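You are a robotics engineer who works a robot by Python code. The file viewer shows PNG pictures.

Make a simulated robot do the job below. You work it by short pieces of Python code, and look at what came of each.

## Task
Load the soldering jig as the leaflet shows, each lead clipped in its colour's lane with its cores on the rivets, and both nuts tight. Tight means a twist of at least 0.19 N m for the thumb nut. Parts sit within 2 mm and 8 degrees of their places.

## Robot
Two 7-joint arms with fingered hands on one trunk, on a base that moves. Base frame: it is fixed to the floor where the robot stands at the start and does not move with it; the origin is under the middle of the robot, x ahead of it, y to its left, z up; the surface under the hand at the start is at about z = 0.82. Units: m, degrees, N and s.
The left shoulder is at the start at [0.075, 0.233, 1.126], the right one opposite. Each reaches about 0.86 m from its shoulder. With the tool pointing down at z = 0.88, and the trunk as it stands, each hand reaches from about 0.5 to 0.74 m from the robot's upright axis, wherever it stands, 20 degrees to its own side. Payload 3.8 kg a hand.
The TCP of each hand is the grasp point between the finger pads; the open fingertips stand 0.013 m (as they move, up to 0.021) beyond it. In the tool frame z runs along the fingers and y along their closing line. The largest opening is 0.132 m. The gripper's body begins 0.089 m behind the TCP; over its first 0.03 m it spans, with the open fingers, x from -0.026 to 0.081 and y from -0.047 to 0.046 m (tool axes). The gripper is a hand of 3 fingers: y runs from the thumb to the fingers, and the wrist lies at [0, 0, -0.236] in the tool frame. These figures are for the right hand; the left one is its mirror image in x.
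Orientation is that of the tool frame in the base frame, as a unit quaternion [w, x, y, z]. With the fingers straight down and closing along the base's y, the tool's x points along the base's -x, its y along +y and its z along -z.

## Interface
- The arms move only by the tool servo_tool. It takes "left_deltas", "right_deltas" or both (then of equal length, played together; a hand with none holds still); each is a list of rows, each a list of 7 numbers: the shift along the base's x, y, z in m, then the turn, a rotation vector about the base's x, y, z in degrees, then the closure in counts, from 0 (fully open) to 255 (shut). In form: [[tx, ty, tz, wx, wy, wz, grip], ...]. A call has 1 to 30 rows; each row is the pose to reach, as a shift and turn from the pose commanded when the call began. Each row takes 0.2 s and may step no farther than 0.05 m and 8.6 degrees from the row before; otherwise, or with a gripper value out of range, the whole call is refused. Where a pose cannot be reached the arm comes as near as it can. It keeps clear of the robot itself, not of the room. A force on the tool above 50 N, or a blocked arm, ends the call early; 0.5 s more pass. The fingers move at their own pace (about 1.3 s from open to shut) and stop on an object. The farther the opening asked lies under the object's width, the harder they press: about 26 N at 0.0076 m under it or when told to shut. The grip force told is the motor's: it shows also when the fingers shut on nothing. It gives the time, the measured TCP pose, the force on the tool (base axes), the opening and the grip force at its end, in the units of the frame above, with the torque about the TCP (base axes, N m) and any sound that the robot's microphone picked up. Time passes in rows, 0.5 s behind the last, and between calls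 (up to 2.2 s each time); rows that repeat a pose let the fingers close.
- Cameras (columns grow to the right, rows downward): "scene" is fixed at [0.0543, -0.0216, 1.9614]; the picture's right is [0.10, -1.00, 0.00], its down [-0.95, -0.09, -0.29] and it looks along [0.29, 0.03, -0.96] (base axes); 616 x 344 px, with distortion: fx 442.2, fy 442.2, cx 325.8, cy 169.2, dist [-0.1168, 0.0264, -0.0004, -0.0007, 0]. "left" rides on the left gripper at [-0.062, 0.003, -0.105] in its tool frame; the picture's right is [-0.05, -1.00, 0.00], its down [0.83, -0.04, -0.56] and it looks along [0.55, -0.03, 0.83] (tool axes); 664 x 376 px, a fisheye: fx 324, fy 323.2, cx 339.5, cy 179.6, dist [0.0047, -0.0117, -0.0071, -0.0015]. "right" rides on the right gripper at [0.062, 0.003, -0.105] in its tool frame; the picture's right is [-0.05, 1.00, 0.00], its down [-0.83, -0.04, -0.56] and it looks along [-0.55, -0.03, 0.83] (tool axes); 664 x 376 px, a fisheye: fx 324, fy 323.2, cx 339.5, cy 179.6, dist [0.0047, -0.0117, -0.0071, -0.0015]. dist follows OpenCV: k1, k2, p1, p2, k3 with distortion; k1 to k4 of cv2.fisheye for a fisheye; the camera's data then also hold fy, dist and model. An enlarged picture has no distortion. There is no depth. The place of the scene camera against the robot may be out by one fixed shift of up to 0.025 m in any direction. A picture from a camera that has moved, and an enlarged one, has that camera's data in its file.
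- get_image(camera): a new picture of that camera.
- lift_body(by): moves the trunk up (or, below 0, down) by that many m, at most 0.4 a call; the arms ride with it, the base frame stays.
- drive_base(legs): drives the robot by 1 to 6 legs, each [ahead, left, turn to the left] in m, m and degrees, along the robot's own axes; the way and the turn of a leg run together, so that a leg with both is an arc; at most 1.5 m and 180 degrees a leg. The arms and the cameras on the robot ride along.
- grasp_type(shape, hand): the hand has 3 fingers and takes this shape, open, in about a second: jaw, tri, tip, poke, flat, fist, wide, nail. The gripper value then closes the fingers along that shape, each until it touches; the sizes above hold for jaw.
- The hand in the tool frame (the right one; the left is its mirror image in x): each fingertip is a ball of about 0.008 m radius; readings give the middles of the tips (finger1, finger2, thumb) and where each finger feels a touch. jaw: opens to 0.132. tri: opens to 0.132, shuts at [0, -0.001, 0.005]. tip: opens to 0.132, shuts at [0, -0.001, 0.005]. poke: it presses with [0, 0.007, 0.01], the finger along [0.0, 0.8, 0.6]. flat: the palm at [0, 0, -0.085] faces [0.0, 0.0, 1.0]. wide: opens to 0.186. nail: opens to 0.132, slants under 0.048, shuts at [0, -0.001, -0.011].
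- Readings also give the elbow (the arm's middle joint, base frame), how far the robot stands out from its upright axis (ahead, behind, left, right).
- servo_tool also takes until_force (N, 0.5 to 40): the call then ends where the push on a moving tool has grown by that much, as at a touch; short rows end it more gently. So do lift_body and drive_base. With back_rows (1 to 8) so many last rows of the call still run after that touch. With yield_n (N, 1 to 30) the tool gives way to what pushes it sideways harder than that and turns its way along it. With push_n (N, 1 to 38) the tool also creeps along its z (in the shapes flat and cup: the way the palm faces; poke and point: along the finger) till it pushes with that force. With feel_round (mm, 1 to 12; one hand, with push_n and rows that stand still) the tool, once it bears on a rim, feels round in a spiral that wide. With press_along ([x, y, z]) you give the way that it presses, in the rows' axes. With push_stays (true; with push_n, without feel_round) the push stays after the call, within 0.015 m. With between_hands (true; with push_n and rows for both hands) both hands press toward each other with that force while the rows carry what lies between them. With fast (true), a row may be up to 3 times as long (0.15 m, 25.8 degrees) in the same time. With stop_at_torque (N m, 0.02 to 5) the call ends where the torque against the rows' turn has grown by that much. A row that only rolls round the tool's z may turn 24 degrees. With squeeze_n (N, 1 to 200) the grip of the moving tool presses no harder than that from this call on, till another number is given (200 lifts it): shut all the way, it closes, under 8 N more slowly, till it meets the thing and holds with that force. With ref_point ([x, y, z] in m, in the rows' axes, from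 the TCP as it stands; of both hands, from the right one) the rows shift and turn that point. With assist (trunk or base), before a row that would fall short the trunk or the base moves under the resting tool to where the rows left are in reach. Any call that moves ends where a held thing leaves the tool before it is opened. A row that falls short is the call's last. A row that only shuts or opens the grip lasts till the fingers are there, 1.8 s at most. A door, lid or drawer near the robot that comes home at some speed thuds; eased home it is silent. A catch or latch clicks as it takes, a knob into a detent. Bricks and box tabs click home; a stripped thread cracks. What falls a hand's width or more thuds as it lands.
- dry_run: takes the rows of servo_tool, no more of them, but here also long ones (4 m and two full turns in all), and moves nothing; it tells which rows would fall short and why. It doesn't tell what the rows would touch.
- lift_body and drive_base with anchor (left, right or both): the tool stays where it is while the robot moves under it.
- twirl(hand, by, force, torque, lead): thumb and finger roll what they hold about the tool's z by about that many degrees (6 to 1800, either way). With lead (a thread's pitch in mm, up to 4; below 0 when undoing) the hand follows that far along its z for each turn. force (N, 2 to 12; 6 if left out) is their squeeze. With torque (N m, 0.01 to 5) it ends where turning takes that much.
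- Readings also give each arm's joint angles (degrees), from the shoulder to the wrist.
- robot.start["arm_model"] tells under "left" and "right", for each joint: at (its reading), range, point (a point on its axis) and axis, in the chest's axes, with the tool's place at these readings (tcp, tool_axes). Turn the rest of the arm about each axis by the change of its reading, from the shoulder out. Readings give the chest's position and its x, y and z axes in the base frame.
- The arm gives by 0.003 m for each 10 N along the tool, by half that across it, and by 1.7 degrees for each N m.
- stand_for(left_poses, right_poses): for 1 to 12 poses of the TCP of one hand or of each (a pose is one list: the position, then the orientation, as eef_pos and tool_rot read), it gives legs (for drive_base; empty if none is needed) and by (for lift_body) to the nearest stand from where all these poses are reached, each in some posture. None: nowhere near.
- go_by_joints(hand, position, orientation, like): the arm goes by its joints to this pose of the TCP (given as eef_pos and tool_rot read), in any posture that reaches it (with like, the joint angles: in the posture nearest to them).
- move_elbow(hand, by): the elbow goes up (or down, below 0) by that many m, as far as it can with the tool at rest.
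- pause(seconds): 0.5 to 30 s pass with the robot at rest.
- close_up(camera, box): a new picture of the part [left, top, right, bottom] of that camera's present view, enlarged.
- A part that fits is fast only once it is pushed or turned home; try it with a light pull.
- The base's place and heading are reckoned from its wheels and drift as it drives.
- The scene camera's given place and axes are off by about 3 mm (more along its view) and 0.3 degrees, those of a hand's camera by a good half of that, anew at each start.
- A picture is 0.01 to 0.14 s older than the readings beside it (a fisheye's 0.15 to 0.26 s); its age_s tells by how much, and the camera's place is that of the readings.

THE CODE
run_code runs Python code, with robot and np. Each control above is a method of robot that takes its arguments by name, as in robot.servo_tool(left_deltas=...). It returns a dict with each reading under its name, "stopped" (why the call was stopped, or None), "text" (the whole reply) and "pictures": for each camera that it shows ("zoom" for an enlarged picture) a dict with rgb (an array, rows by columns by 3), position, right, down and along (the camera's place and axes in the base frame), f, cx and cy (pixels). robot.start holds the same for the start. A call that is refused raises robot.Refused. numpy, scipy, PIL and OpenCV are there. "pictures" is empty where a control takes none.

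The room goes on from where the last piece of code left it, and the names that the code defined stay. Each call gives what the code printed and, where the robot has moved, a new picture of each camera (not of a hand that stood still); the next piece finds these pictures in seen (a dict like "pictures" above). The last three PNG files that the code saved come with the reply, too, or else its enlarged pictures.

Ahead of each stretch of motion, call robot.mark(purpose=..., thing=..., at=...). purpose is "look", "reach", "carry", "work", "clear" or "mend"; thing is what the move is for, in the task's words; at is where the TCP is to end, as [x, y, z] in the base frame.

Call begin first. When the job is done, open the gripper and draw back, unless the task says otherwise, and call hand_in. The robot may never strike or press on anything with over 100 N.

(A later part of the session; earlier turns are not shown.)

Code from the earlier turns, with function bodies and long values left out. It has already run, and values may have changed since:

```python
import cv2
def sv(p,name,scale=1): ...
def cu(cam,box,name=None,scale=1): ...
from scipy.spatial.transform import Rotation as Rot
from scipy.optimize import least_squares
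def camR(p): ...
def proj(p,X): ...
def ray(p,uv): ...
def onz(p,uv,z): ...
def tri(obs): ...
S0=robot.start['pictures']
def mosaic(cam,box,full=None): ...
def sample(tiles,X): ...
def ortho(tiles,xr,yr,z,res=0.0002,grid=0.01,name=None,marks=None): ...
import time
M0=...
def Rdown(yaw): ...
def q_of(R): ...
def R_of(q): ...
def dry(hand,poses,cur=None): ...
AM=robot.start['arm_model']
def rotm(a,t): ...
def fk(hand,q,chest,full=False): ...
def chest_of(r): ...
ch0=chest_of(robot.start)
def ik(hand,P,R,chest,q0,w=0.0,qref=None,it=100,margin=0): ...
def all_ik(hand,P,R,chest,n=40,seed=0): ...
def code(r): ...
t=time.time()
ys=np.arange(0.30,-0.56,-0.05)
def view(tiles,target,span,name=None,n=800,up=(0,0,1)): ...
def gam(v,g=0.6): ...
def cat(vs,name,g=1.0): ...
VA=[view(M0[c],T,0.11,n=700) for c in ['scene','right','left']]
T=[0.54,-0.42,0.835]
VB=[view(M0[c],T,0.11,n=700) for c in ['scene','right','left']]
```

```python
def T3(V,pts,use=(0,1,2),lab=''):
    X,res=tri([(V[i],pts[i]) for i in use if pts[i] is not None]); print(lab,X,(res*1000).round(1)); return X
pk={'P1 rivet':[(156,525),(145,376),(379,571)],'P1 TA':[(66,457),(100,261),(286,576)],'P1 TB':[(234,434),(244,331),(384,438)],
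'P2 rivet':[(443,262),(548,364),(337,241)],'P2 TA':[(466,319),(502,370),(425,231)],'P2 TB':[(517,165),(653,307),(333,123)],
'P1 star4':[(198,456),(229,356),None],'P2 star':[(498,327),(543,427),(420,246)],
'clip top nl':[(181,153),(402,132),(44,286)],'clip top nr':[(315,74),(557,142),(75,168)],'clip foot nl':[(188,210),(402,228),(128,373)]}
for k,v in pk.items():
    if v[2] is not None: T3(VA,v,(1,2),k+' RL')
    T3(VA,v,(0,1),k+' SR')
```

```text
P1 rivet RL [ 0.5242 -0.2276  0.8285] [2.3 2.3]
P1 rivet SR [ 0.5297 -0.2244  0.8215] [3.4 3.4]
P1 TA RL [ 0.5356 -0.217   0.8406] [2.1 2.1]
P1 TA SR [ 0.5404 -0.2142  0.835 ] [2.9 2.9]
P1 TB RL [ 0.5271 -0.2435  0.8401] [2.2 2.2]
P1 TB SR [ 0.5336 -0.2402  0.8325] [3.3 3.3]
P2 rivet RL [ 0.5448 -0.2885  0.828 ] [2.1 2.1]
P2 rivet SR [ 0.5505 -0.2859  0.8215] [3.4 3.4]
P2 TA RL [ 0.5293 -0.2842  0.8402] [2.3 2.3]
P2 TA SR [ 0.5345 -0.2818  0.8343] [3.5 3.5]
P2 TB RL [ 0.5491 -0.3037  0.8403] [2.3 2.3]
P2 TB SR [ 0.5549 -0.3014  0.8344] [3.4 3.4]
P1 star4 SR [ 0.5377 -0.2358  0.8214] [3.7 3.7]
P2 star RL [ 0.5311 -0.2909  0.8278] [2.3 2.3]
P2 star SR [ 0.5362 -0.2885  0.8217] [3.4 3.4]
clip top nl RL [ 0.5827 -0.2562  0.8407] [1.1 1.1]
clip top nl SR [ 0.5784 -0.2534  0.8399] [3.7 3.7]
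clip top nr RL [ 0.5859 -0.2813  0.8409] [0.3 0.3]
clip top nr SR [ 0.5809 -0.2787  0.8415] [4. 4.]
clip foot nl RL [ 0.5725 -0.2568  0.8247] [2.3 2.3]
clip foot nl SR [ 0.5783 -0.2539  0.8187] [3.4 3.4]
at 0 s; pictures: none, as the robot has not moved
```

```python
def chest_at(bx,by,th):
    Rz=Rot.from_euler('z',th,degrees=True).as_matrix(); return Rz@ch0[0]+np.array([bx,by,0]),Rz@ch0[1]
chP=chest_at(-0.09,-0.02,15)
def ik_el(hand,P,R,chest,q0,ez):
    """ik with elbow height near ez"""
    rng=np.array(AM[hand]['range'],float); Rm=R.as_matrix()
    def f(q):
        p,T,pts,_=fk(hand,q,chest,True); return np.r_[(p-P)*100,30*Rot.from_matrix(Rm@T.T).as_rotvec(),(pts[3][2]-ez)*1]
    s=least_squares(f,np.clip(q0,rng[:,0]+1e-3,rng[:,1]-1e-3),bounds=(rng[:,0],rng[:,1])); return s.x,np.linalg.norm(s.fun[:6])/100
qA=np.array([115,50,-95,96,100,-70,-44.])
key={'P1':([0.527,-0.227,0.845],75.5),'P2':([0.54,-0.29,0.845],-44.5),'P5':([0.555,-0.455,0.845],13.5),'P6':([0.513,-0.455,0.845],-19.5),
'N1':([0.224,0.167,0.87],65.5),'N3':([0.22,0.08,0.87],-114.5),'N6':([0.2125,-0.048,0.87],-114.5),'N6h':([0.2125,-0.048,0.93],-114.5),
'Lnear':([0.31,-0.32,0.85],86.7),'Lfar':([0.48,-0.33,0.85],86.7),'lane1':([0.35,0.16,0.86],-3.3),'lane6':([0.34,-0.06,0.86],-3.3),
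'clipfar':([0.595,-0.428,0.85],-3.3),'clip6':([0.268,-0.052,0.87],86.7),'nut':([0.615,-0.352,0.84],0),'studL':([0.395,0.192,0.88],0)}
for k,(P,yaw) in key.items():
    for ez in [1.12,1.22]:
        q0=qA.copy(); q0[6]=-30-yaw
        q,e=ik_el('right',np.array(P),Rdown(yaw),chP,q0,ez); print(k,q.round(0),'err %.4f'%e,'elbow',fk('right',q,chP,True)[2][3].round(3))
```

```text
P1 [  88.   78.  -68.   89.   92.  -82. -119.] err 0.0000 elbow [ 0.304 -0.422  1.12 ]
P1 [ 126.   75. -124.   88.  114.  -60. -124.] err 0.0000 elbow [ 0.311 -0.381  1.22 ]
P2 [ 83.  82. -65.  84.  93. -82.  -9.] err 0.0000 elbow [ 0.286 -0.443  1.12 ]
P2 [ 126.   79. -129.   83.  118.  -60.  -15.] err 0.0000 elbow [ 0.299 -0.4    1.22 ]
P5 [ 74.  87. -59.  63.  98. -82. -95.] err 0.0000 elbow [ 0.259 -0.471  1.12 ]
P5 [ 126.   81. -147.   62.  139.  -60. -107.] err 0.0000 elbow [ 0.288 -0.419  1.212]
P6 [ 55.  93. -40.  76.  96. -82. -56.] err 0.0000 elbow [ 0.22  -0.501  1.12 ]
P6 [ 132.   92. -144.   76.  124.  -59.  -65.] err 0.0000 elbow [ 0.248 -0.458  1.22 ]
N1 [112.  22. -77. 103.  89. -87. -36.] err 0.0000 elbow [ 0.345 -0.106  1.12 ]
N1 [131.  23. -96. 103. 105. -66. -39.] err 0.0000 elbow [ 0.322 -0.091  1.22 ]
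N3 [108.  35. -76. 122.  89. -88. 149.] err 0.0000 elbow [ 0.365 -0.181  1.12 ]
N3 [128.  37. -96. 122.  98. -67. 148.] err 0.0000 elbow [ 0.347 -0.166  1.22 ]
N6 [ 143.   53. -118.  144.   93.  -50.  149.] err 0.0006 elbow [ 0.318 -0.253  1.297]
N6 [ 145.   52. -121.  144.   94.  -47.  149.] err 0.0003 elbow [ 0.312 -0.246  1.307]
N6h [100.  56. -56. 143. 100. -98. 150.] err 0.0000 elbow [ 0.359 -0.305  1.12 ]
N6h [122.  63. -81. 144. 103. -78. 146.] err 0.0000 elbow [ 0.341 -0.313  1.22 ]
Lnear [ 155.  124. -147.  135.   84.  -78. -122.] err 0.0000 elbow [ 0.117 -0.539  1.151]
Lnear [  81.  118.  -78.  137.   93.  -63. -122.] err 0.0000 elbow [ 0.134 -0.522  1.22 ]
Lfar [  61.   91.  -43.   98.   92.  -83. -138.] err 0.0000 elbow [ 0.232 -0.493  1.12 ]
Lfar [ 129.   93. -129.   98.  107.  -62. -142.] err 0.0000 elbow [ 0.246 -0.46   1.22 ]
lane1 [111.  28. -79.  86.  91. -85.  10.] err 0.0000 elbow [ 0.356 -0.138  1.12 ]
lane1 [ 131.   27. -107.   86.  114.  -63.    5.] err 0.0000 elbow [ 0.331 -0.112  1.22 ]
lane6 [ 97.  66. -72. 125.  88. -86.   9.] err 0.0000 elbow [ 0.341 -0.358  1.12 ]
lane6 [ 124.   66. -105.  125.   96.  -65.    8.] err 0.0000 elbow [ 0.334 -0.332  1.22 ]
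clipfar [ 87.  79. -71.  50.  99. -83. -81.] err 0.0000 elbow [ 0.298 -0.43   1.12 ]
clipfar [ 121.   72. -147.   49.  148.  -64.  -94.] err 0.0000 elbow [ 0.32  -0.379  1.194]
clip6 [ 98.  62. -71. 137.  89. -88. -65.] err 0.0000 elbow [ 0.348 -0.34   1.12 ]
clip6 [ 124.   64. -100.  137.   93.  -67.  -66.] err 0.0000 elbow [ 0.339 -0.319  1.22 ]
nut [ 94.  72. -79.  51. 101. -81. -76.] err 0.0000 elbow [ 0.322 -0.394  1.12 ]
nut [ 121.   64. -147.   50.  150.  -62.  -90.] err 0.0000 elbow [ 0.34  -0.339  1.192]
studL [112.  21. -75.  68.  90. -89.  -4.] err 0.0000 elbow [ 0.343 -0.102  1.12 ]
studL [ 133.   20. -111.   68.  125.  -66.  -12.] err 0.0000 elbow [ 0.315 -0.077  1.22 ]
at 0 s; pictures: none, as the robot has not moved
```

```python
for b in [(-0.11,-0.02,15),(-0.10,-0.04,15),(-0.11,-0.04,15),(-0.085,-0.03,8),(-0.095,-0.04,10),(-0.07,-0.03,0),(-0.06,-0.03,0)]:
    ch=chest_at(*b); s=''
    for k in ['N6','N6h','clipfar','nut','studL','P5','Lnear']:
        P,yaw=key[k]; q0=qA.copy(); q0[6]=-30-yaw
        q,e=ik_el('right',np.array(P),Rdown(yaw),ch,q0,1.17); s+=' %s j4=%d e=%.0f'%(k,q[3],e*1e4)
    print(b,s,fk('right',q,ch,True)[2][3].round(3))
# joint-straight ways out of the present posture
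q0=np.array(robot.start['right_joint angles']); ch=chest_at(-0.11,-0.02,15)
for nm,qs in [('minus',[110,70,-100,96,100,-70,-60]),('plus',[110,70,-100,96,-80,70,120])]:
    q1,e=ik_el('right',np.array([0.42,-0.27,1.0]),Rdown(10),ch,qs,1.2); print(nm,q1.round(0),e)
    a=fk('right',q0,ch)[0]; b=fk('right',q1,ch)[0]
    for s in np.linspace(0,1,11):
        P,T,pts,_=fk('right',q0+(q1-q0)*s,ch,True); d=np.linalg.norm(np.cross(P-a,(b-a)/np.linalg.norm(b-a)))
        print('  %.1f'%s,P.round(2),'elbow',pts[3].round(3),'wrist',pts[5].round(2),'dev %.2f'%d)
```

```text
(-0.11, -0.02, 15)  N6 j4=141 e=0 N6h j4=140 e=0 clipfar j4=37 e=0 nut j4=37 e=0 studL j4=63 e=0 P5 j4=54 e=0 Lnear j4=131 e=0 [ 0.117 -0.531  1.172]
(-0.1, -0.04, 15)  N6 j4=140 e=0 N6h j4=139 e=0 clipfar j4=48 e=0 nut j4=47 e=0 studL j4=59 e=0 P5 j4=62 e=0 Lnear j4=134 e=0 [ 0.139 -0.545  1.184]
(-0.11, -0.04, 15)  N6 j4=138 e=0 N6h j4=138 e=0 clipfar j4=42 e=0 nut j4=40 e=0 studL j4=56 e=0 P5 j4=57 e=0 Lnear j4=132 e=0 [ 0.138 -0.541  1.192]
(-0.085, -0.03, 8)  N6 j4=137 e=0 N6h j4=137 e=0 clipfar j4=42 e=0 nut j4=40 e=0 studL j4=54 e=0 P5 j4=58 e=0 Lnear j4=133 e=0 [ 0.139 -0.551  1.17 ]
(-0.095, -0.04, 10)  N6 j4=136 e=0 N6h j4=136 e=0 clipfar j4=41 e=0 nut j4=39 e=0 studL j4=51 e=0 P5 j4=58 e=0 Lnear j4=133 e=0 [ 0.144 -0.554  1.17 ]
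(-0.07, -0.03, 0)  N6 j4=133 e=0 N6h j4=132 e=0 clipfar j4=31 e=0 nut j4=26 e=0 studL j4=42 e=0 P5 j4=52 e=0 Lnear j4=131 e=0 [ 0.144 -0.554  1.17 ]
(-0.06, -0.03, 0)  N6 j4=135 e=0 N6h j4=134 e=0 clipfar j4=39 e=0 nut j4=36 e=0 studL j4=46 e=0 P5 j4=57 e=0 Lnear j4=133 e=0 [ 0.148 -0.557  1.17 ]
minus [102.  98. -66. 107. 106. -95. -50.] 2.20988085188757e-13
  0.0 [ 0.22 -0.3   1.09] elbow [ 0.105 -0.538  1.18 ] wrist [ 0.22 -0.3   1.32] dev 0.00
  0.1 [ 0.21 -0.2   1.1 ] elbow [ 0.117 -0.536  1.171] wrist [ 0.25 -0.31  1.31] dev 0.10
  0.2 [ 0.2  -0.12  1.17] elbow [ 0.13  -0.532  1.165] wrist [ 0.27 -0.31  1.3 ] dev 0.20
  0.3 [ 0.24 -0.08  1.26] elbow [ 0.143 -0.527  1.16 ] wrist [ 0.3  -0.3   1.29] dev 0.28
  0.4 [ 0.32 -0.07  1.33] elbow [ 0.157 -0.521  1.158] wrist [ 0.32 -0.3   1.28] dev 0.35
  0.5 [ 0.42 -0.09  1.35] elbow [ 0.17  -0.515  1.159] wrist [ 0.34 -0.29  1.27] dev 0.38
  0.6 [ 0.52 -0.12  1.31] elbow [ 0.182 -0.507  1.163] wrist [ 0.36 -0.29  1.26] dev 0.36
  0.7 [ 0.58 -0.16  1.22] elbow [ 0.192 -0.5    1.169] wrist [ 0.38 -0.28  1.25] dev 0.28
  0.8 [ 0.57 -0.19  1.12] elbow [ 0.201 -0.492  1.178] wrist [ 0.39 -0.27  1.25] dev 0.18
  0.9 [ 0.51 -0.23  1.03] elbow [ 0.207 -0.486  1.188] wrist [ 0.41 -0.27  1.24] dev 0.07
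  1.0 [ 0.42 -0.27  1.  ] elbow [ 0.21 -0.48  1.2 ] wrist [ 0.42 -0.27  1.24] dev 0.00
plus [102.  98. -66. 107. -74.  95. 130.] 3.9978876651039747e-16
  0.0 [ 0.22 -0.3   1.09] elbow [ 0.105 -0.538  1.18 ] wrist [ 0.22 -0.3   1.32] dev 0.00
  0.1 [ 0.24 -0.3   1.08] elbow [ 0.117 -0.536  1.171] wrist [ 0.25 -0.31  1.31] dev 0.00
  0.2 [ 0.26 -0.29  1.07] elbow [ 0.13  -0.532  1.165] wrist [ 0.27 -0.31  1.3 ] dev 0.01
  0.3 [ 0.29 -0.28  1.05] elbow [ 0.143 -0.527  1.16 ] wrist [ 0.3  -0.3   1.29] dev 0.01
  0.4 [ 0.31 -0.27  1.04] elbow [ 0.157 -0.521  1.158] wrist [ 0.32 -0.3   1.28] dev 0.02
  0.5 [ 0.33 -0.27  1.03] elbow [ 0.17  -0.515  1.159] wrist [ 0.34 -0.29  1.27] dev 0.02
  0.6 [ 0.35 -0.26  1.02] elbow [ 0.182 -0.507  1.163] wrist [ 0.36 -0.29  1.26] dev 0.02
  0.7 [ 0.37 -0.26  1.02] elbow [ 0.192 -0.5    1.169] wrist [ 0.38 -0.28  1.25] dev 0.02
  0.8 [ 0.38 -0.26  1.01] elbow [ 0.201 -0.493  1.178] wrist [ 0.39 -0.27  1.25] dev 0.02
  0.9 [ 0.4  -0.26  1.  ] elbow [ 0.207 -0.486  1.188] wrist [ 0.41 -0.27  1.24] dev 0.01
  1.0 [ 0.42 -0.27  1.  ] elbow [ 0.21 -0.48  1.2 ] wrist [ 0.42 -0.27  1.24] dev 0.00
at 0 s; pictures: none, as the robot has not moved
```

```python
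from scipy.interpolate import PchipInterpolator
st=dict(robot.start); LOG=[]
GR={'left':0,'right':0}
def upd(r):
    global st
    for k,v in r.items():
        if k not in('pictures',): st[k]=v
    LOG.append({k:v for k,v in r.items() if k!='pictures'}); return r
def pose(h='right'): return np.array(st[h+'_eef_pos'],float),R_of(st[h+'_tool_rot'])
def yaw_of(R,near=0):
    y=R.as_matrix()[:,1]; a=np.degrees(np.arctan2(y[1],y[0]))-90; return a+360*np.round((near-a)/360)
YAW={'right':0.0,'left':0.0}
def show(h='right',r=None):
    p,R=pose(h); YAW[h]=yaw_of(R,YAW[h]); z=R.as_matrix()[:,2]
    print(h,'t=%.1f'%st['time_s'],p,'yaw %.2f'%YAW[h],'z-axis',z.round(4),'F',st[h+'_force'],'M',st[h+'_moment'],'w',st[h+'_grip_width'],'gf',st[h+'_grasp_force'],'q',st[h+'_joint angles'],'el',st[h+'_elbow'],'stopped:',st.get('stopped'))
Pt=[0.50,-0.31,0.99]
q1,e=ik_el('right',np.array(Pt),Rdown(66.5),ch0,[110,70,-100,96,-80,70,60],1.2); print(q1,e)
q0=np.array(robot.start['right_joint angles'])
for s in np.linspace(0,1,6):
    P,T,pts,_=fk('right',q0+(q1-q0)*s,ch0,True); print(P.round(2),pts[3].round(3))
robot.mark(purpose='reach',thing='first plate',at=Pt)
r=upd(robot.go_by_joints(hand='right',position=Pt,orientation=q_of(Rdown(66.5)),like=[float(x) for x in q1])); print(r['text'])
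```

```text
[111.1765  83.872  -75.2679 100.2743 -75.3977  93.6287  65.7476] 3.905671808502824e-15
[ 0.25 -0.36  1.09] [ 0.073 -0.556  1.18 ]
[ 0.3  -0.36  1.06] [ 0.097 -0.56   1.149]
[ 0.35 -0.34  1.03] [ 0.139 -0.555  1.128]
[ 0.41 -0.32  1.01] [ 0.188 -0.54   1.128]
[ 0.46 -0.3   0.99] [ 0.234 -0.516  1.153]
[ 0.5  -0.31  0.99] [ 0.261 -0.488  1.2  ]
time_s: 5.1
left_eef_pos: [0.4332, -0.0789, 0.9869]
left_tool_rot: [-0.001, 0.0, 1.0, -0.001]
left_force: [0.4, 0.5, 0.3]
left_moment: [0.05, -0.01, -0.01]
left_grip_width: 0.1323
left_grasp_force: 0.1
left_shape: jaw
left_fingertips: [[-0.0116, 0.0741, 0.0045], [0.0118, 0.0734, 0.0055], [0.0, -0.0748, 0.0043]]
left_joint angles: [124.1, 29.4, -75.6, 88.9, -75.8, 91.0, -3.2]
left_elbow: [0.3878, 0.2161, 1.2101]
right_eef_pos: [0.5003, -0.31, 0.9906]
right_tool_rot: [-0.001, -0.547, 0.837, -0.001]
right_force: [-0.5, -0.6, 0.3]
right_moment: [0.01, 0.04, 0.01]
right_grip_width: 0.132
right_grasp_force: 0.0
right_shape: jaw
right_fingertips: [[0.0122, 0.0736, 0.0048], [-0.0118, 0.0741, 0.0049], [0.0007, -0.0754, 0.0036]]
right_joint angles: [104.7, 82.4, -68.5, 99.8, -77.6, 95.6, 66.4]
right_elbow: [0.264, -0.4907, 1.1927]
trunk travel left (down, up): [-0.41, 0.072]
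robot x, y, heading: [0.0005, 0.0016, -0.2]
stands out: [0.583, 0.28, 0.304, 0.56]
chest position: [0.0271, -0.0015, 1.1155]
chest axes: [[0.9291, 0.0, -0.3698], [0.0, 1.0, 0.0], [0.3698, 0.0, 0.9291]]
at 5 s; pictures: scene, right
```

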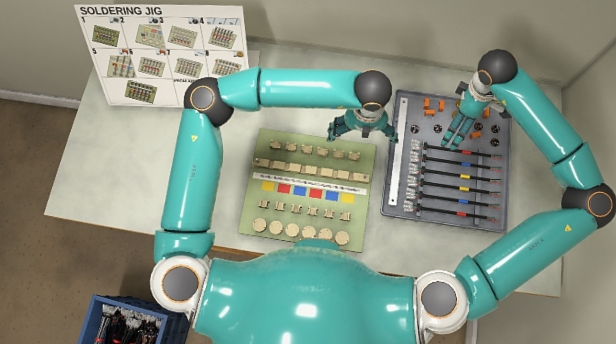

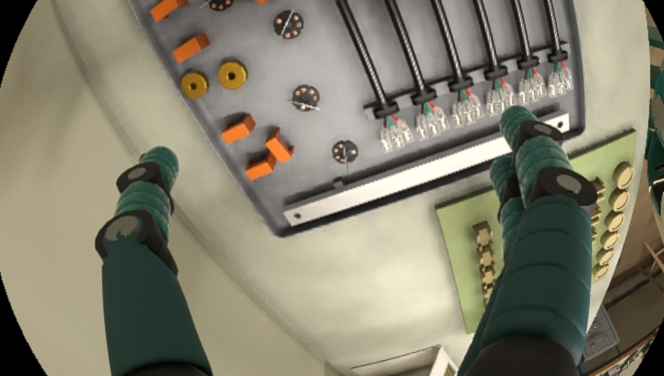

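```python
def snap(cam,box):
    tl=mosaic(cam,box)
    d={'tiles':tl,'cam':cam,'t':st['time_s']}
    if cam!='scene': d['p'],d['R']=pose(cam)
    return d
SN={'r0':{'tiles':M0['right'],'cam':'right','p':np.array(robot.start['right_eef_pos']),'R':R_of(robot.start['right_tool_rot'])},
    'l0':{'tiles':M0['left'],'cam':'left','p':np.array(robot.start['left_eef_pos']),'R':R_of(robot.start['left_tool_rot'])},
    's0':{'tiles':M0['scene'],'cam':'scene'}}
SN['r1']=snap('right',[130,0,640,240])
robot.mark(purpose='reach',thing='stand for tray and jig',at=[0.452,-0.253,0.99])
r=upd(robot.drive_base(legs=[[-0.092,-0.018,9.2]])); print(r['text'])
```

```text
time_s: 6.6
left_eef_pos: [0.3501, -0.0344, 0.989]
left_tool_rot: [0.0, -0.081, 0.997, -0.001]
left_force: [-0.1, -1.0, -0.2]
left_moment: [0.04, -0.04, 0.04]
left_grip_width: 0.1323
left_grasp_force: 0.0
left_shape: jaw
left_fingertips: [[-0.0116, 0.0741, 0.0045], [0.0118, 0.0734, 0.0055], [0.0, -0.0748, 0.0043]]
left_joint angles: [124.1, 29.4, -75.6, 88.9, -75.8, 91.0, -3.2]
left_elbow: [0.2587, 0.2487, 1.2098]
right_eef_pos: [0.4543, -0.2523, 0.9908]
right_tool_rot: [0.0, -0.612, 0.791, 0.0]
right_force: [-0.7, 0.9, 0.5]
right_moment: [-0.04, -0.02, -0.01]
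right_grip_width: 0.132
right_grasp_force: 0.0
right_shape: jaw
right_fingertips: [[0.0122, 0.0736, 0.0048], [-0.0118, 0.0741, 0.0049], [0.0007, -0.0754, 0.0036]]
right_joint angles: [104.7, 82.4, -68.5, 99.8, -77.6, 95.6, 66.4]
right_elbow: [0.2519, -0.4676, 1.1904]
trunk travel left (down, up): [-0.415, 0.067]
robot x, y, heading: [-0.0846, -0.0275, 9.5]
stands out: [0.582, 0.28, 0.304, 0.56]
chest position: [-0.0626, -0.0209, 1.1172]
chest axes: [[0.9176, 0.1483, -0.3687], [-0.1596, 0.9872, 0.0001], [0.364, 0.0588, 0.9295]]
at 7 s; pictures: scene, right, left, 279_zoom.png, 280_zoom.png, 281_zoom.png
```

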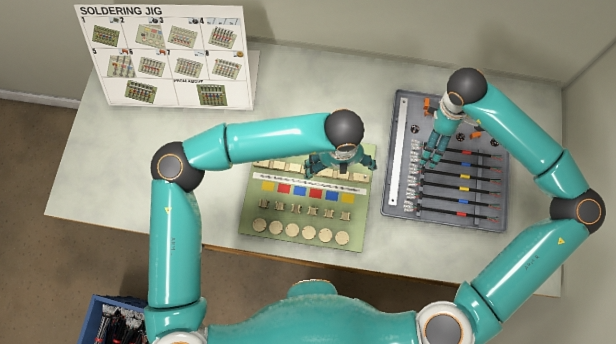

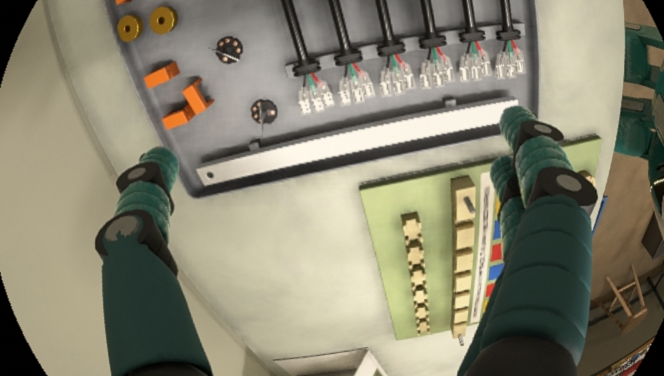

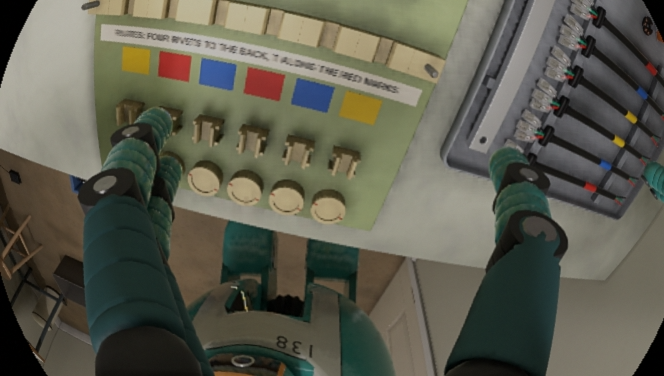

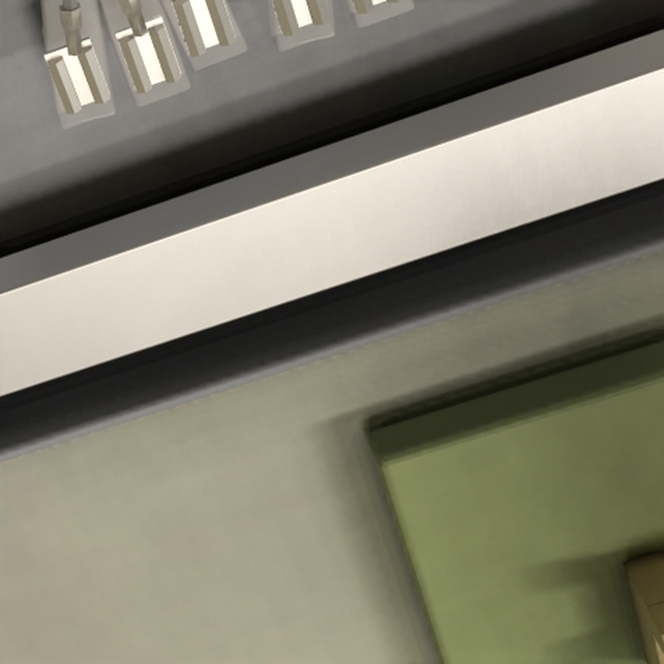

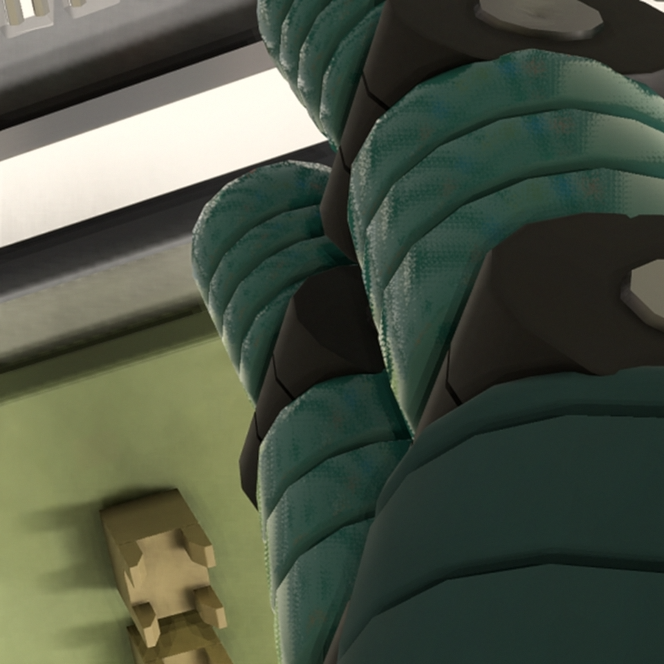

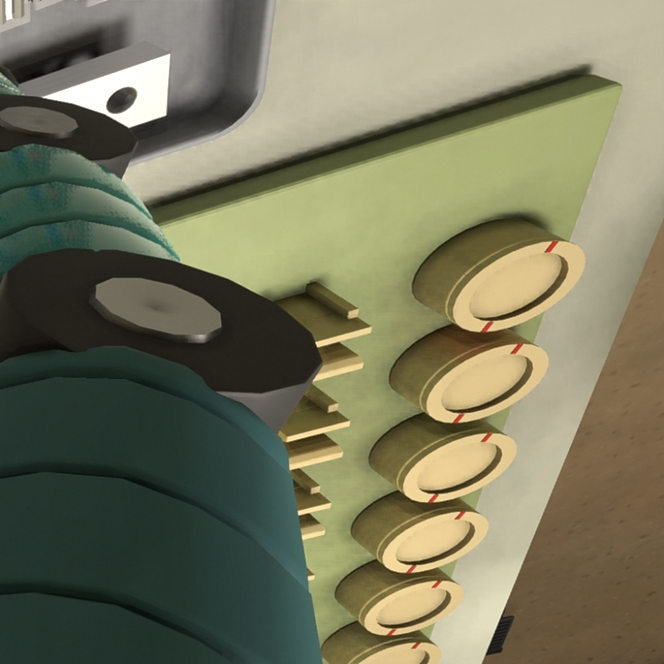

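```python
SN['r2']=snap('right',[115,0,620,345])
SN['l1']=snap('left',[90,0,600,230])
cu('scene',[190,78,235,110],'a.png',2)
cu('scene',[128,76,160,108],'b.png',2)
```

```text
at 7 s; pictures: a.png, b.png
```

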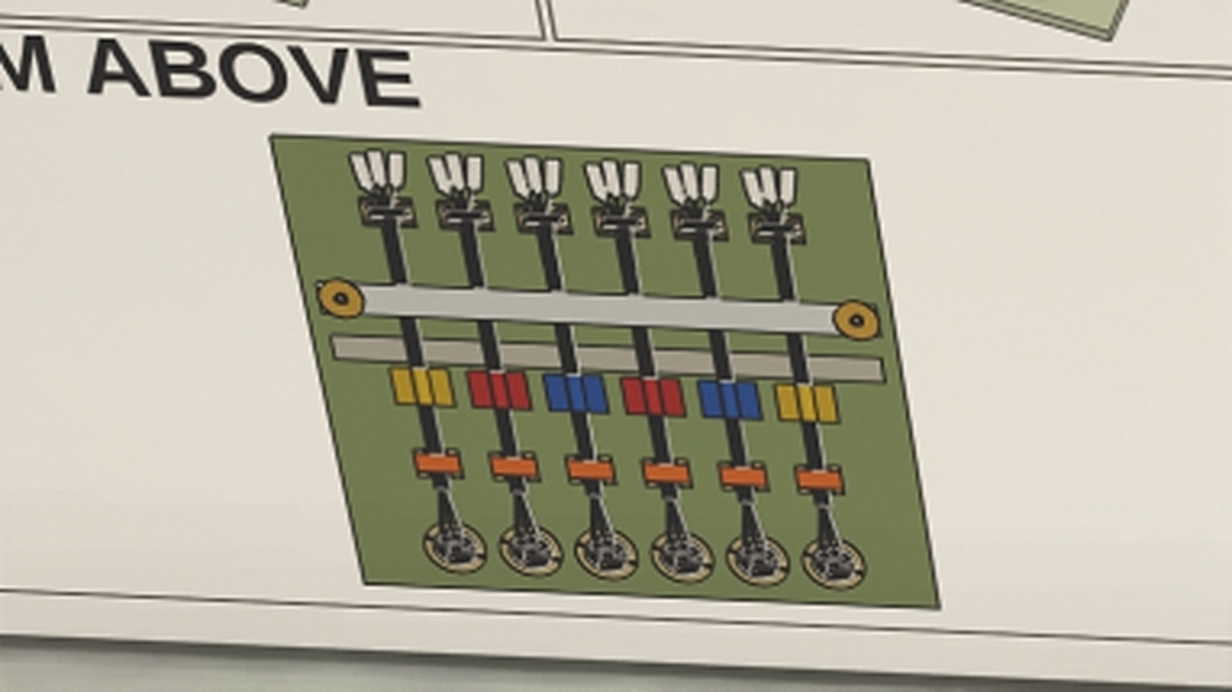

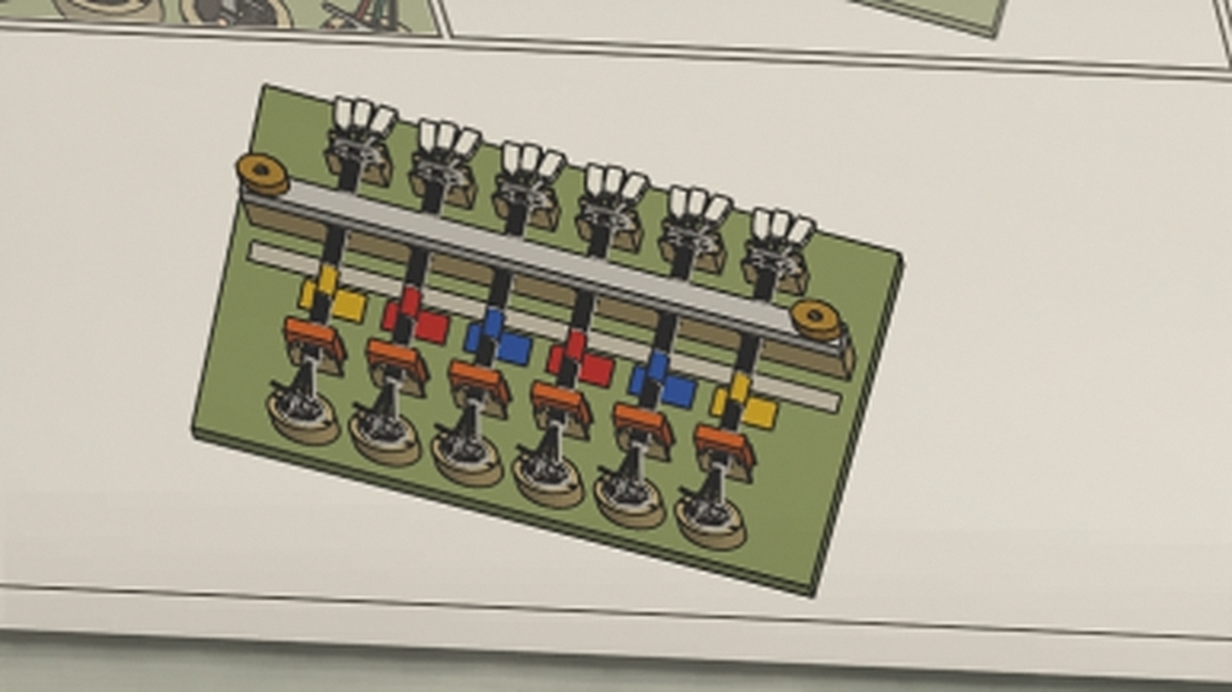

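```python
robot.mark(purpose='reach',thing='first plate',at=[0.527,-0.227,0.90])
r=upd(robot.grasp_type(shape='tip',hand='right')); print(r['text'])
g=robot.get_image(camera='right'); sv(g['pictures']['right'],'a.png',2)
```

```text
time_s: 7.5
left_eef_pos: [0.35, -0.0332, 0.9883]
left_tool_rot: [0.0, -0.081, 0.997, -0.001]
left_force: [0.4, 0.6, 0.4]
left_moment: [0.0, 0.02, 0.01]
left_grip_width: 0.1323
left_grasp_force: 0.0
left_shape: jaw
left_fingertips: [[-0.0116, 0.0741, 0.0045], [0.0118, 0.0734, 0.0055], [0.0, -0.0748, 0.0043]]
left_joint angles: [124.1, 29.4, -75.6, 88.9, -75.8, 91.0, -3.2]
left_elbow: [0.2587, 0.2487, 1.2098]
right_eef_pos: [0.4541, -0.2517, 0.9904]
right_tool_rot: [0.0, -0.612, 0.791, 0.0]
right_force: [0.6, 0.0, 0.7]
right_moment: [-0.01, -0.01, 0.02]
right_grip_width: 0.132
right_grasp_force: 0.0
right_shape: tip
right_fingertips: [[0.0122, 0.0736, 0.0048], [-0.0118, 0.0741, 0.0049], [0.0007, -0.0754, 0.0036]]
right_joint angles: [104.7, 82.5, -68.5, 99.8, -77.6, 95.6, 66.4]
right_elbow: [0.247, -0.466, 1.19]
trunk travel left (down, up): [-0.415, 0.067]
robot x, y, heading: [-0.085, -0.0276, 9.5]
stands out: [0.582, 0.28, 0.304, 0.56]
chest position: [-0.0623, -0.0216, 1.1166]
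chest axes: [[0.9172, 0.1486, -0.3696], [-0.1599, 0.9871, 0.0], [0.3649, 0.0591, 0.9292]]
at 7 s; pictures: scene, a.png
```

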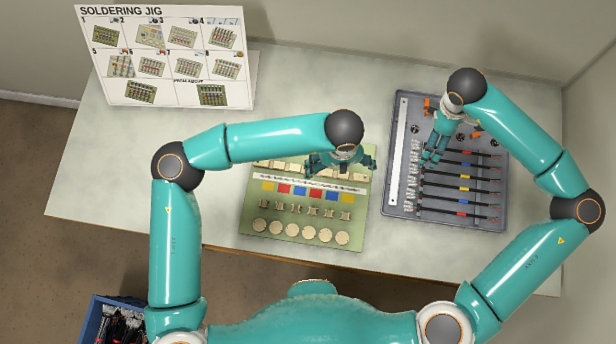

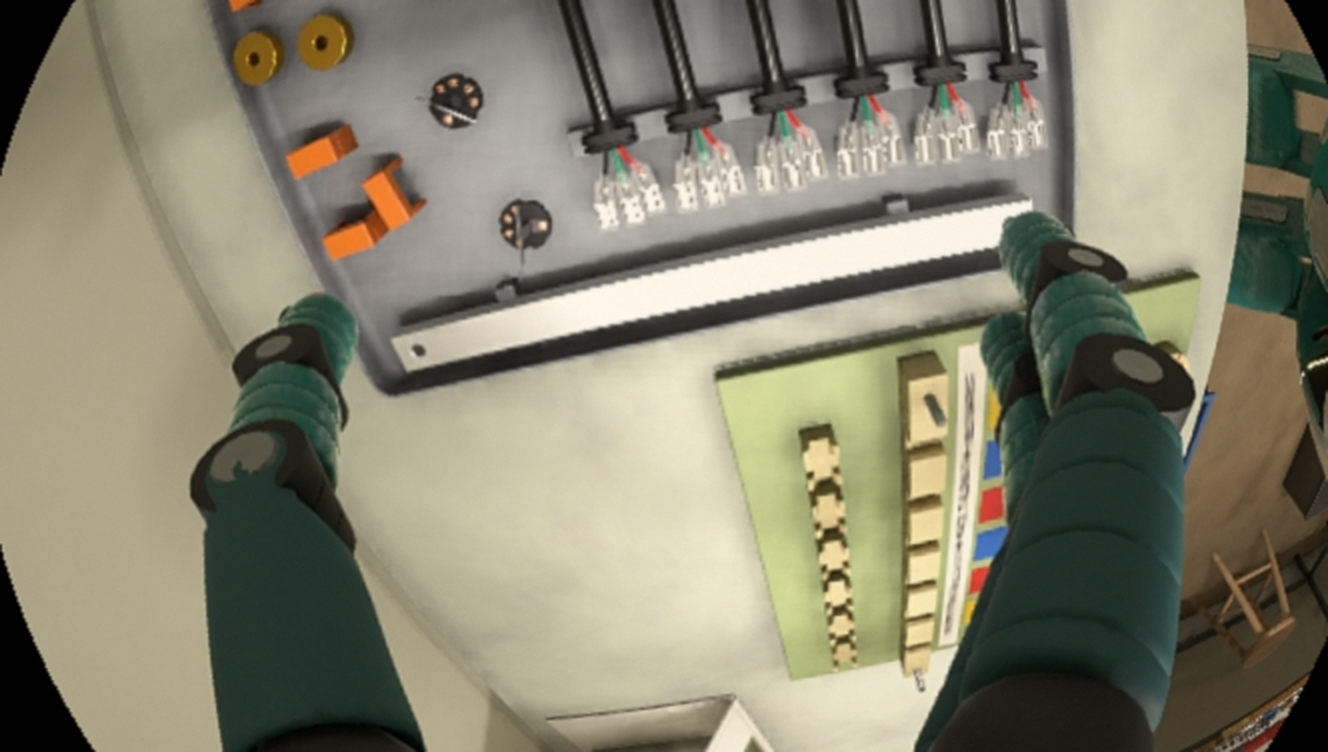

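```python
def tiltR(yaw,tx=0,ty=0):
    """down with yaw, then tilted about the tool's own x and y (deg)"""
    return Rdown(yaw)*Rot.from_rotvec([tx,ty,0],degrees=True)
def rows_for(h,wps,v=0.04,w=8.0,n=None,ease=True):
    """wps: list of (pos, yaw, grip[,tx,ty]); smooth path from the measured pose"""
    p0,R0=pose(h); y0=yaw_of(R0,YAW[h]); t0=(Rdown(y0).inv()*R0).as_rotvec(degrees=True)
    K=[np.r_[p0,y0,GR[h],t0[0],t0[1]]]
    for wp in wps:
        t=list(wp[3:])+[0,0]; K.append(np.r_[np.array(wp[0],float),wp[1],K[-1][4] if wp[2] is None else wp[2],t[0],t[1]])
    K=np.array(K); d=np.diff(K,axis=0)
    seg=np.maximum(np.maximum(np.linalg.norm(d[:,:3],axis=1)/v,np.linalg.norm(d[:,[3,5,6]],axis=1)/w),0.3)
    s=np.r_[0,np.cumsum(seg)]
    f=PchipInterpolator(s,K,axis=0) if len(K)>2 else (lambda u:K[0]+np.outer(np.asarray(u)/s[-1],K[1]-K[0]))
    u=np.linspace(0,s[-1],600); Q=f(u); dq=np.diff(Q,axis=0)
    L=np.r_[0,np.cumsum(np.maximum(np.maximum(np.linalg.norm(dq[:,:3],axis=1)/v,np.linalg.norm(dq[:,[3,5,6]],axis=1)/w),1e-6))]
    def prof(N):
        a=np.ones(N)
        if ease and N>=3: a[0]=0.55; a[-1]=0.45
        return a
    N=1
    while prof(N).sum()<L[-1]-1e-6: N+=1
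    if n: N=max(N,n)
    a=np.cumsum(prof(N)); Q=f(np.interp(a/a[-1]*L[-1],L,u))
    return [[float(x) for x in np.r_[q[:3]-p0,(tiltR(q[3],q[5],q[6])*R0.inv()).as_rotvec(degrees=True),int(round(np.clip(q[4],0,255)))]] for q in Q],K[-1]
def go(wps,h='right',v=0.04,w=8.0,hold=0,n=None,quiet=False,check=True,**kw):
    rows,K=rows_for(h,wps,v,w,n); rows+= [rows[-1]]*hold
    assert len(rows)<=30,len(rows)
    if check:
        d=robot.dry_run(**{h+'_deltas':rows})
        if 'would fall short' in d['text']: raise RuntimeError(d['text'])
    r=upd(robot.servo_tool(**{h+'_deltas':rows},**kw)); GR[h]=rows[-1][6]; YAW[h]=K[3]
    if not quiet: show(h)
    for k in r:
        if 'sound' in k or 'touch' in k or 'short' in k: print('  ',k,r[k])
    return r
YAW['right']=75;YAW['left']=9
# left tool: x toward -y, z leaning toward -y
print(tiltR(90,0,20).as_matrix().round(2))
lw=[([0.31,0.356,0.985],90,0,0,20)]
rw=[([0.527,-0.227,0.90],75.5,215)]
L,KL=rows_for('left',lw); Rr,KR=rows_for('right',rw,n=len(L)); print(len(L),len(Rr))
print(robot.dry_run(left_deltas=L,right_deltas=Rr)['text'])
print(onz(S0['scene'],[[108,105],[254,108]],0.82))
```

```text
[[-0.   -1.   -0.  ]
 [-0.94  0.   -0.34]
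 [ 0.34  0.   -0.94]]
12 12
every row is in reach
left fingertips at the last pose, as now bent (base frame): [[0.237, 0.365, 0.975], [0.236, 0.342, 0.984], [0.386, 0.354, 0.98]]
right fingertips at the last pose, as now bent (base frame): [[0.453, -0.22, 0.895], [0.459, -0.197, 0.895], [0.6, -0.246, 0.896]]
[[0.527  0.66   0.82  ]
 [0.5543 0.2305 0.82  ]]
at 7 s; pictures: scene
```

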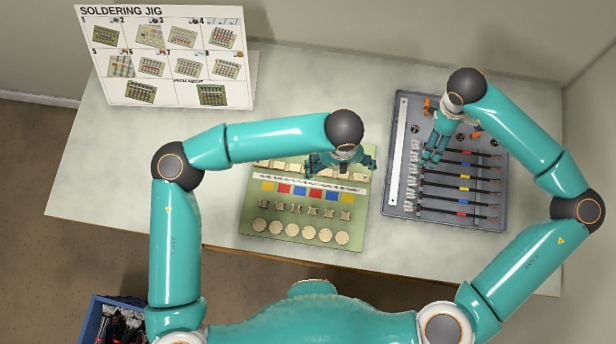

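```python
robot.mark(purpose='reach',thing='first plate (left arm clears the jig)',at=[0.527,-0.227,0.90])
r=upd(robot.servo_tool(left_deltas=L,right_deltas=Rr)); GR['right']=215; YAW['left']=90; show('left'); show('right'); print(r['right_fingertips'])
r=upd(robot.pause(seconds=0.5)); show('right'); print(r['right_fingertips'])
SN['r3']=snap('right',[150,0,520,290])
SN['l2']=snap('left',[190,30,480,260])
g=robot.get_image(camera='right'); sv(g['pictures']['right'],'a.png',2)
g=robot.get_image(camera='left'); sv(g['pictures']['left'],'b.png',2)
```

```text
left t=10.3 [0.3101 0.3549 0.9846] yaw 89.75 z-axis [-0.0021 -0.3438 -0.939 ] F [-0.2, -0.3, 0.6] M [-0.02, -0.02, -0.05] w 0.1323 gf 0.1 q [99.1, 95.1, -71.0, 102.9, -58.0, 82.4, 21.1] el [0.0247, 0.5244, 1.2018] stopped: None
right t=10.3 [ 0.528  -0.2277  0.8988] yaw 75.46 z-axis [-0.0012  0.0016 -1.    ] F [-0.5, 0.5, 0.1] M [-0.02, -0.02, 0.0] w 0.0212 gf 0.0 q [98.4, 68.1, -72.4, 81.4, -85.6, 87.7, 59.2] el [0.2958, -0.4181, 1.1452] stopped: None
[[0.0122, 0.0144, 0.0028], [-0.0122, 0.0141, 0.0026], [0.0008, -0.0147, 0.0025]]
right t=10.8 [ 0.5279 -0.2276  0.899 ] yaw 75.46 z-axis [ 0.  0. -1.] F [0.2, 1.2, -1.0] M [0.0, 0.0, -0.01] w 0.019 gf 0.1 q [98.4, 68.1, -72.4, 81.5, -85.7, 87.7, 59.2] el [0.2958, -0.4181, 1.1452] stopped: None
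[[0.0117, 0.0174, 0.0047], [-0.012, 0.0181, 0.0049], [-0.0008, -0.0189, 0.0039]]
at 11 s; pictures: scene, right, left, a.png, b.png
```

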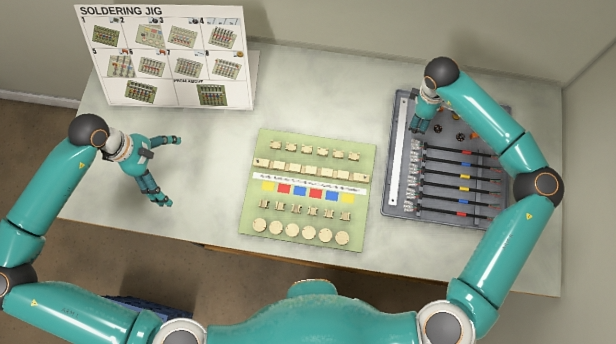

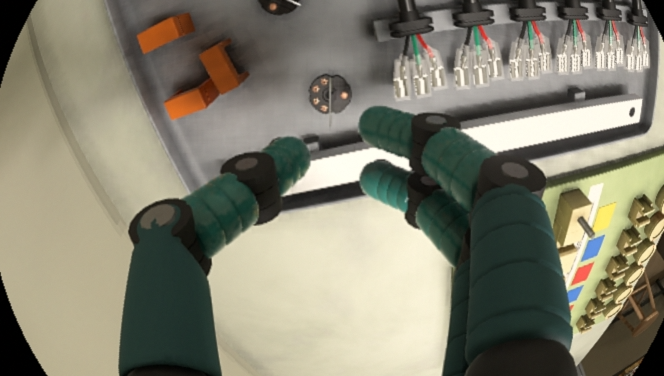

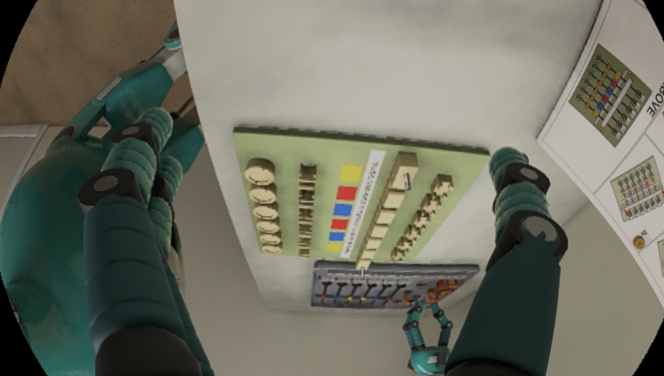

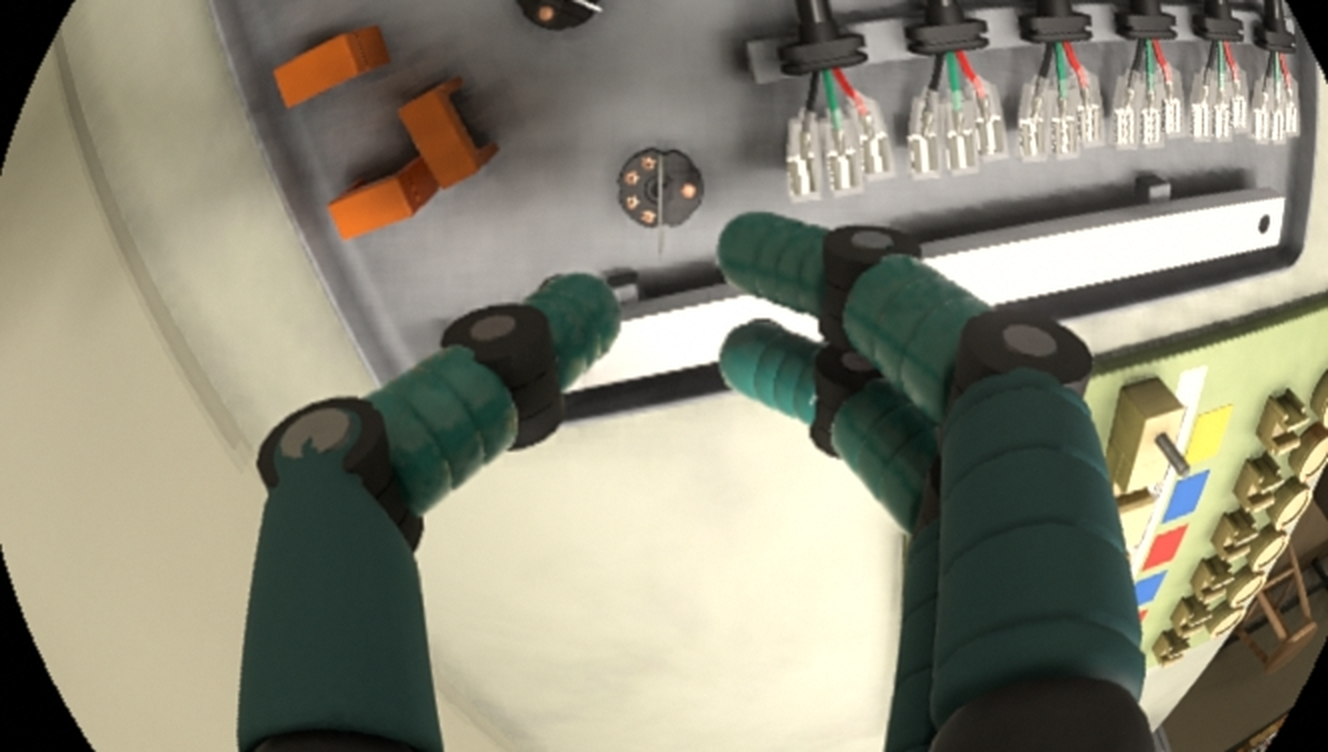

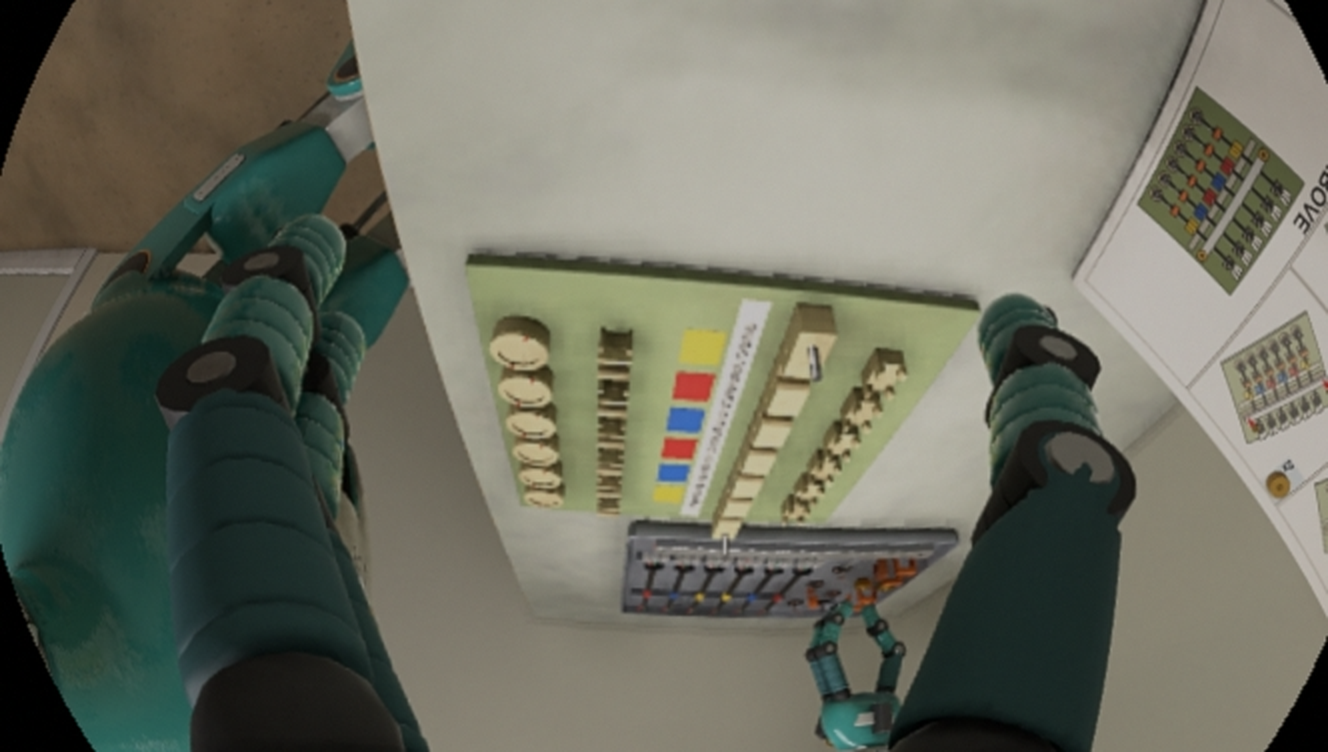

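```python
SN['l2b']=snap('left',[300,235,490,340])
SN['s1']=snap('scene',[236,125,380,256])
def opatch(tiles,c,half,z,res=0.0001):
    return np.asarray(ortho(tiles,(c[0]-half,c[0]+half-1e-9),(c[1]-half,c[1]+half-1e-9),z,res,0))
def sheet(ims,name,cols,labels=None,g=1.0):
    h=max(i.shape[0] for i in ims); w=max(i.shape[1] for i in ims); rows=int(np.ceil(len(ims)/cols))
    S=np.zeros((rows*h,cols*w,3),np.uint8)
    for k,i in enumerate(ims):
        i=np.ascontiguousarray(gam(i,g))
        if labels: cv2.putText(i,str(labels[k]),(4,16),0,0.55,(255,255,0),1)
        S[(k//cols)*h:(k//cols)*h+i.shape[0],(k%cols)*w:(k%cols)*w+i.shape[1]]=i
    sv(S,name)
names=['s0','r0','l0','r1','r2','r3']
sheet([opatch(SN[n]['tiles'],(0.529,-0.228),0.02,0.8275) for n in names],'a.png',3,names,0.7)
names=['s1','r0','l0','l1','l2','r1']
sheet([opatch(SN[n]['tiles'],(0.213,-0.05),0.025,0.848,0.000125) for n in names],'b.png',3,names,0.8)
```

```text
at 11 s; pictures: a.png, b.png
```

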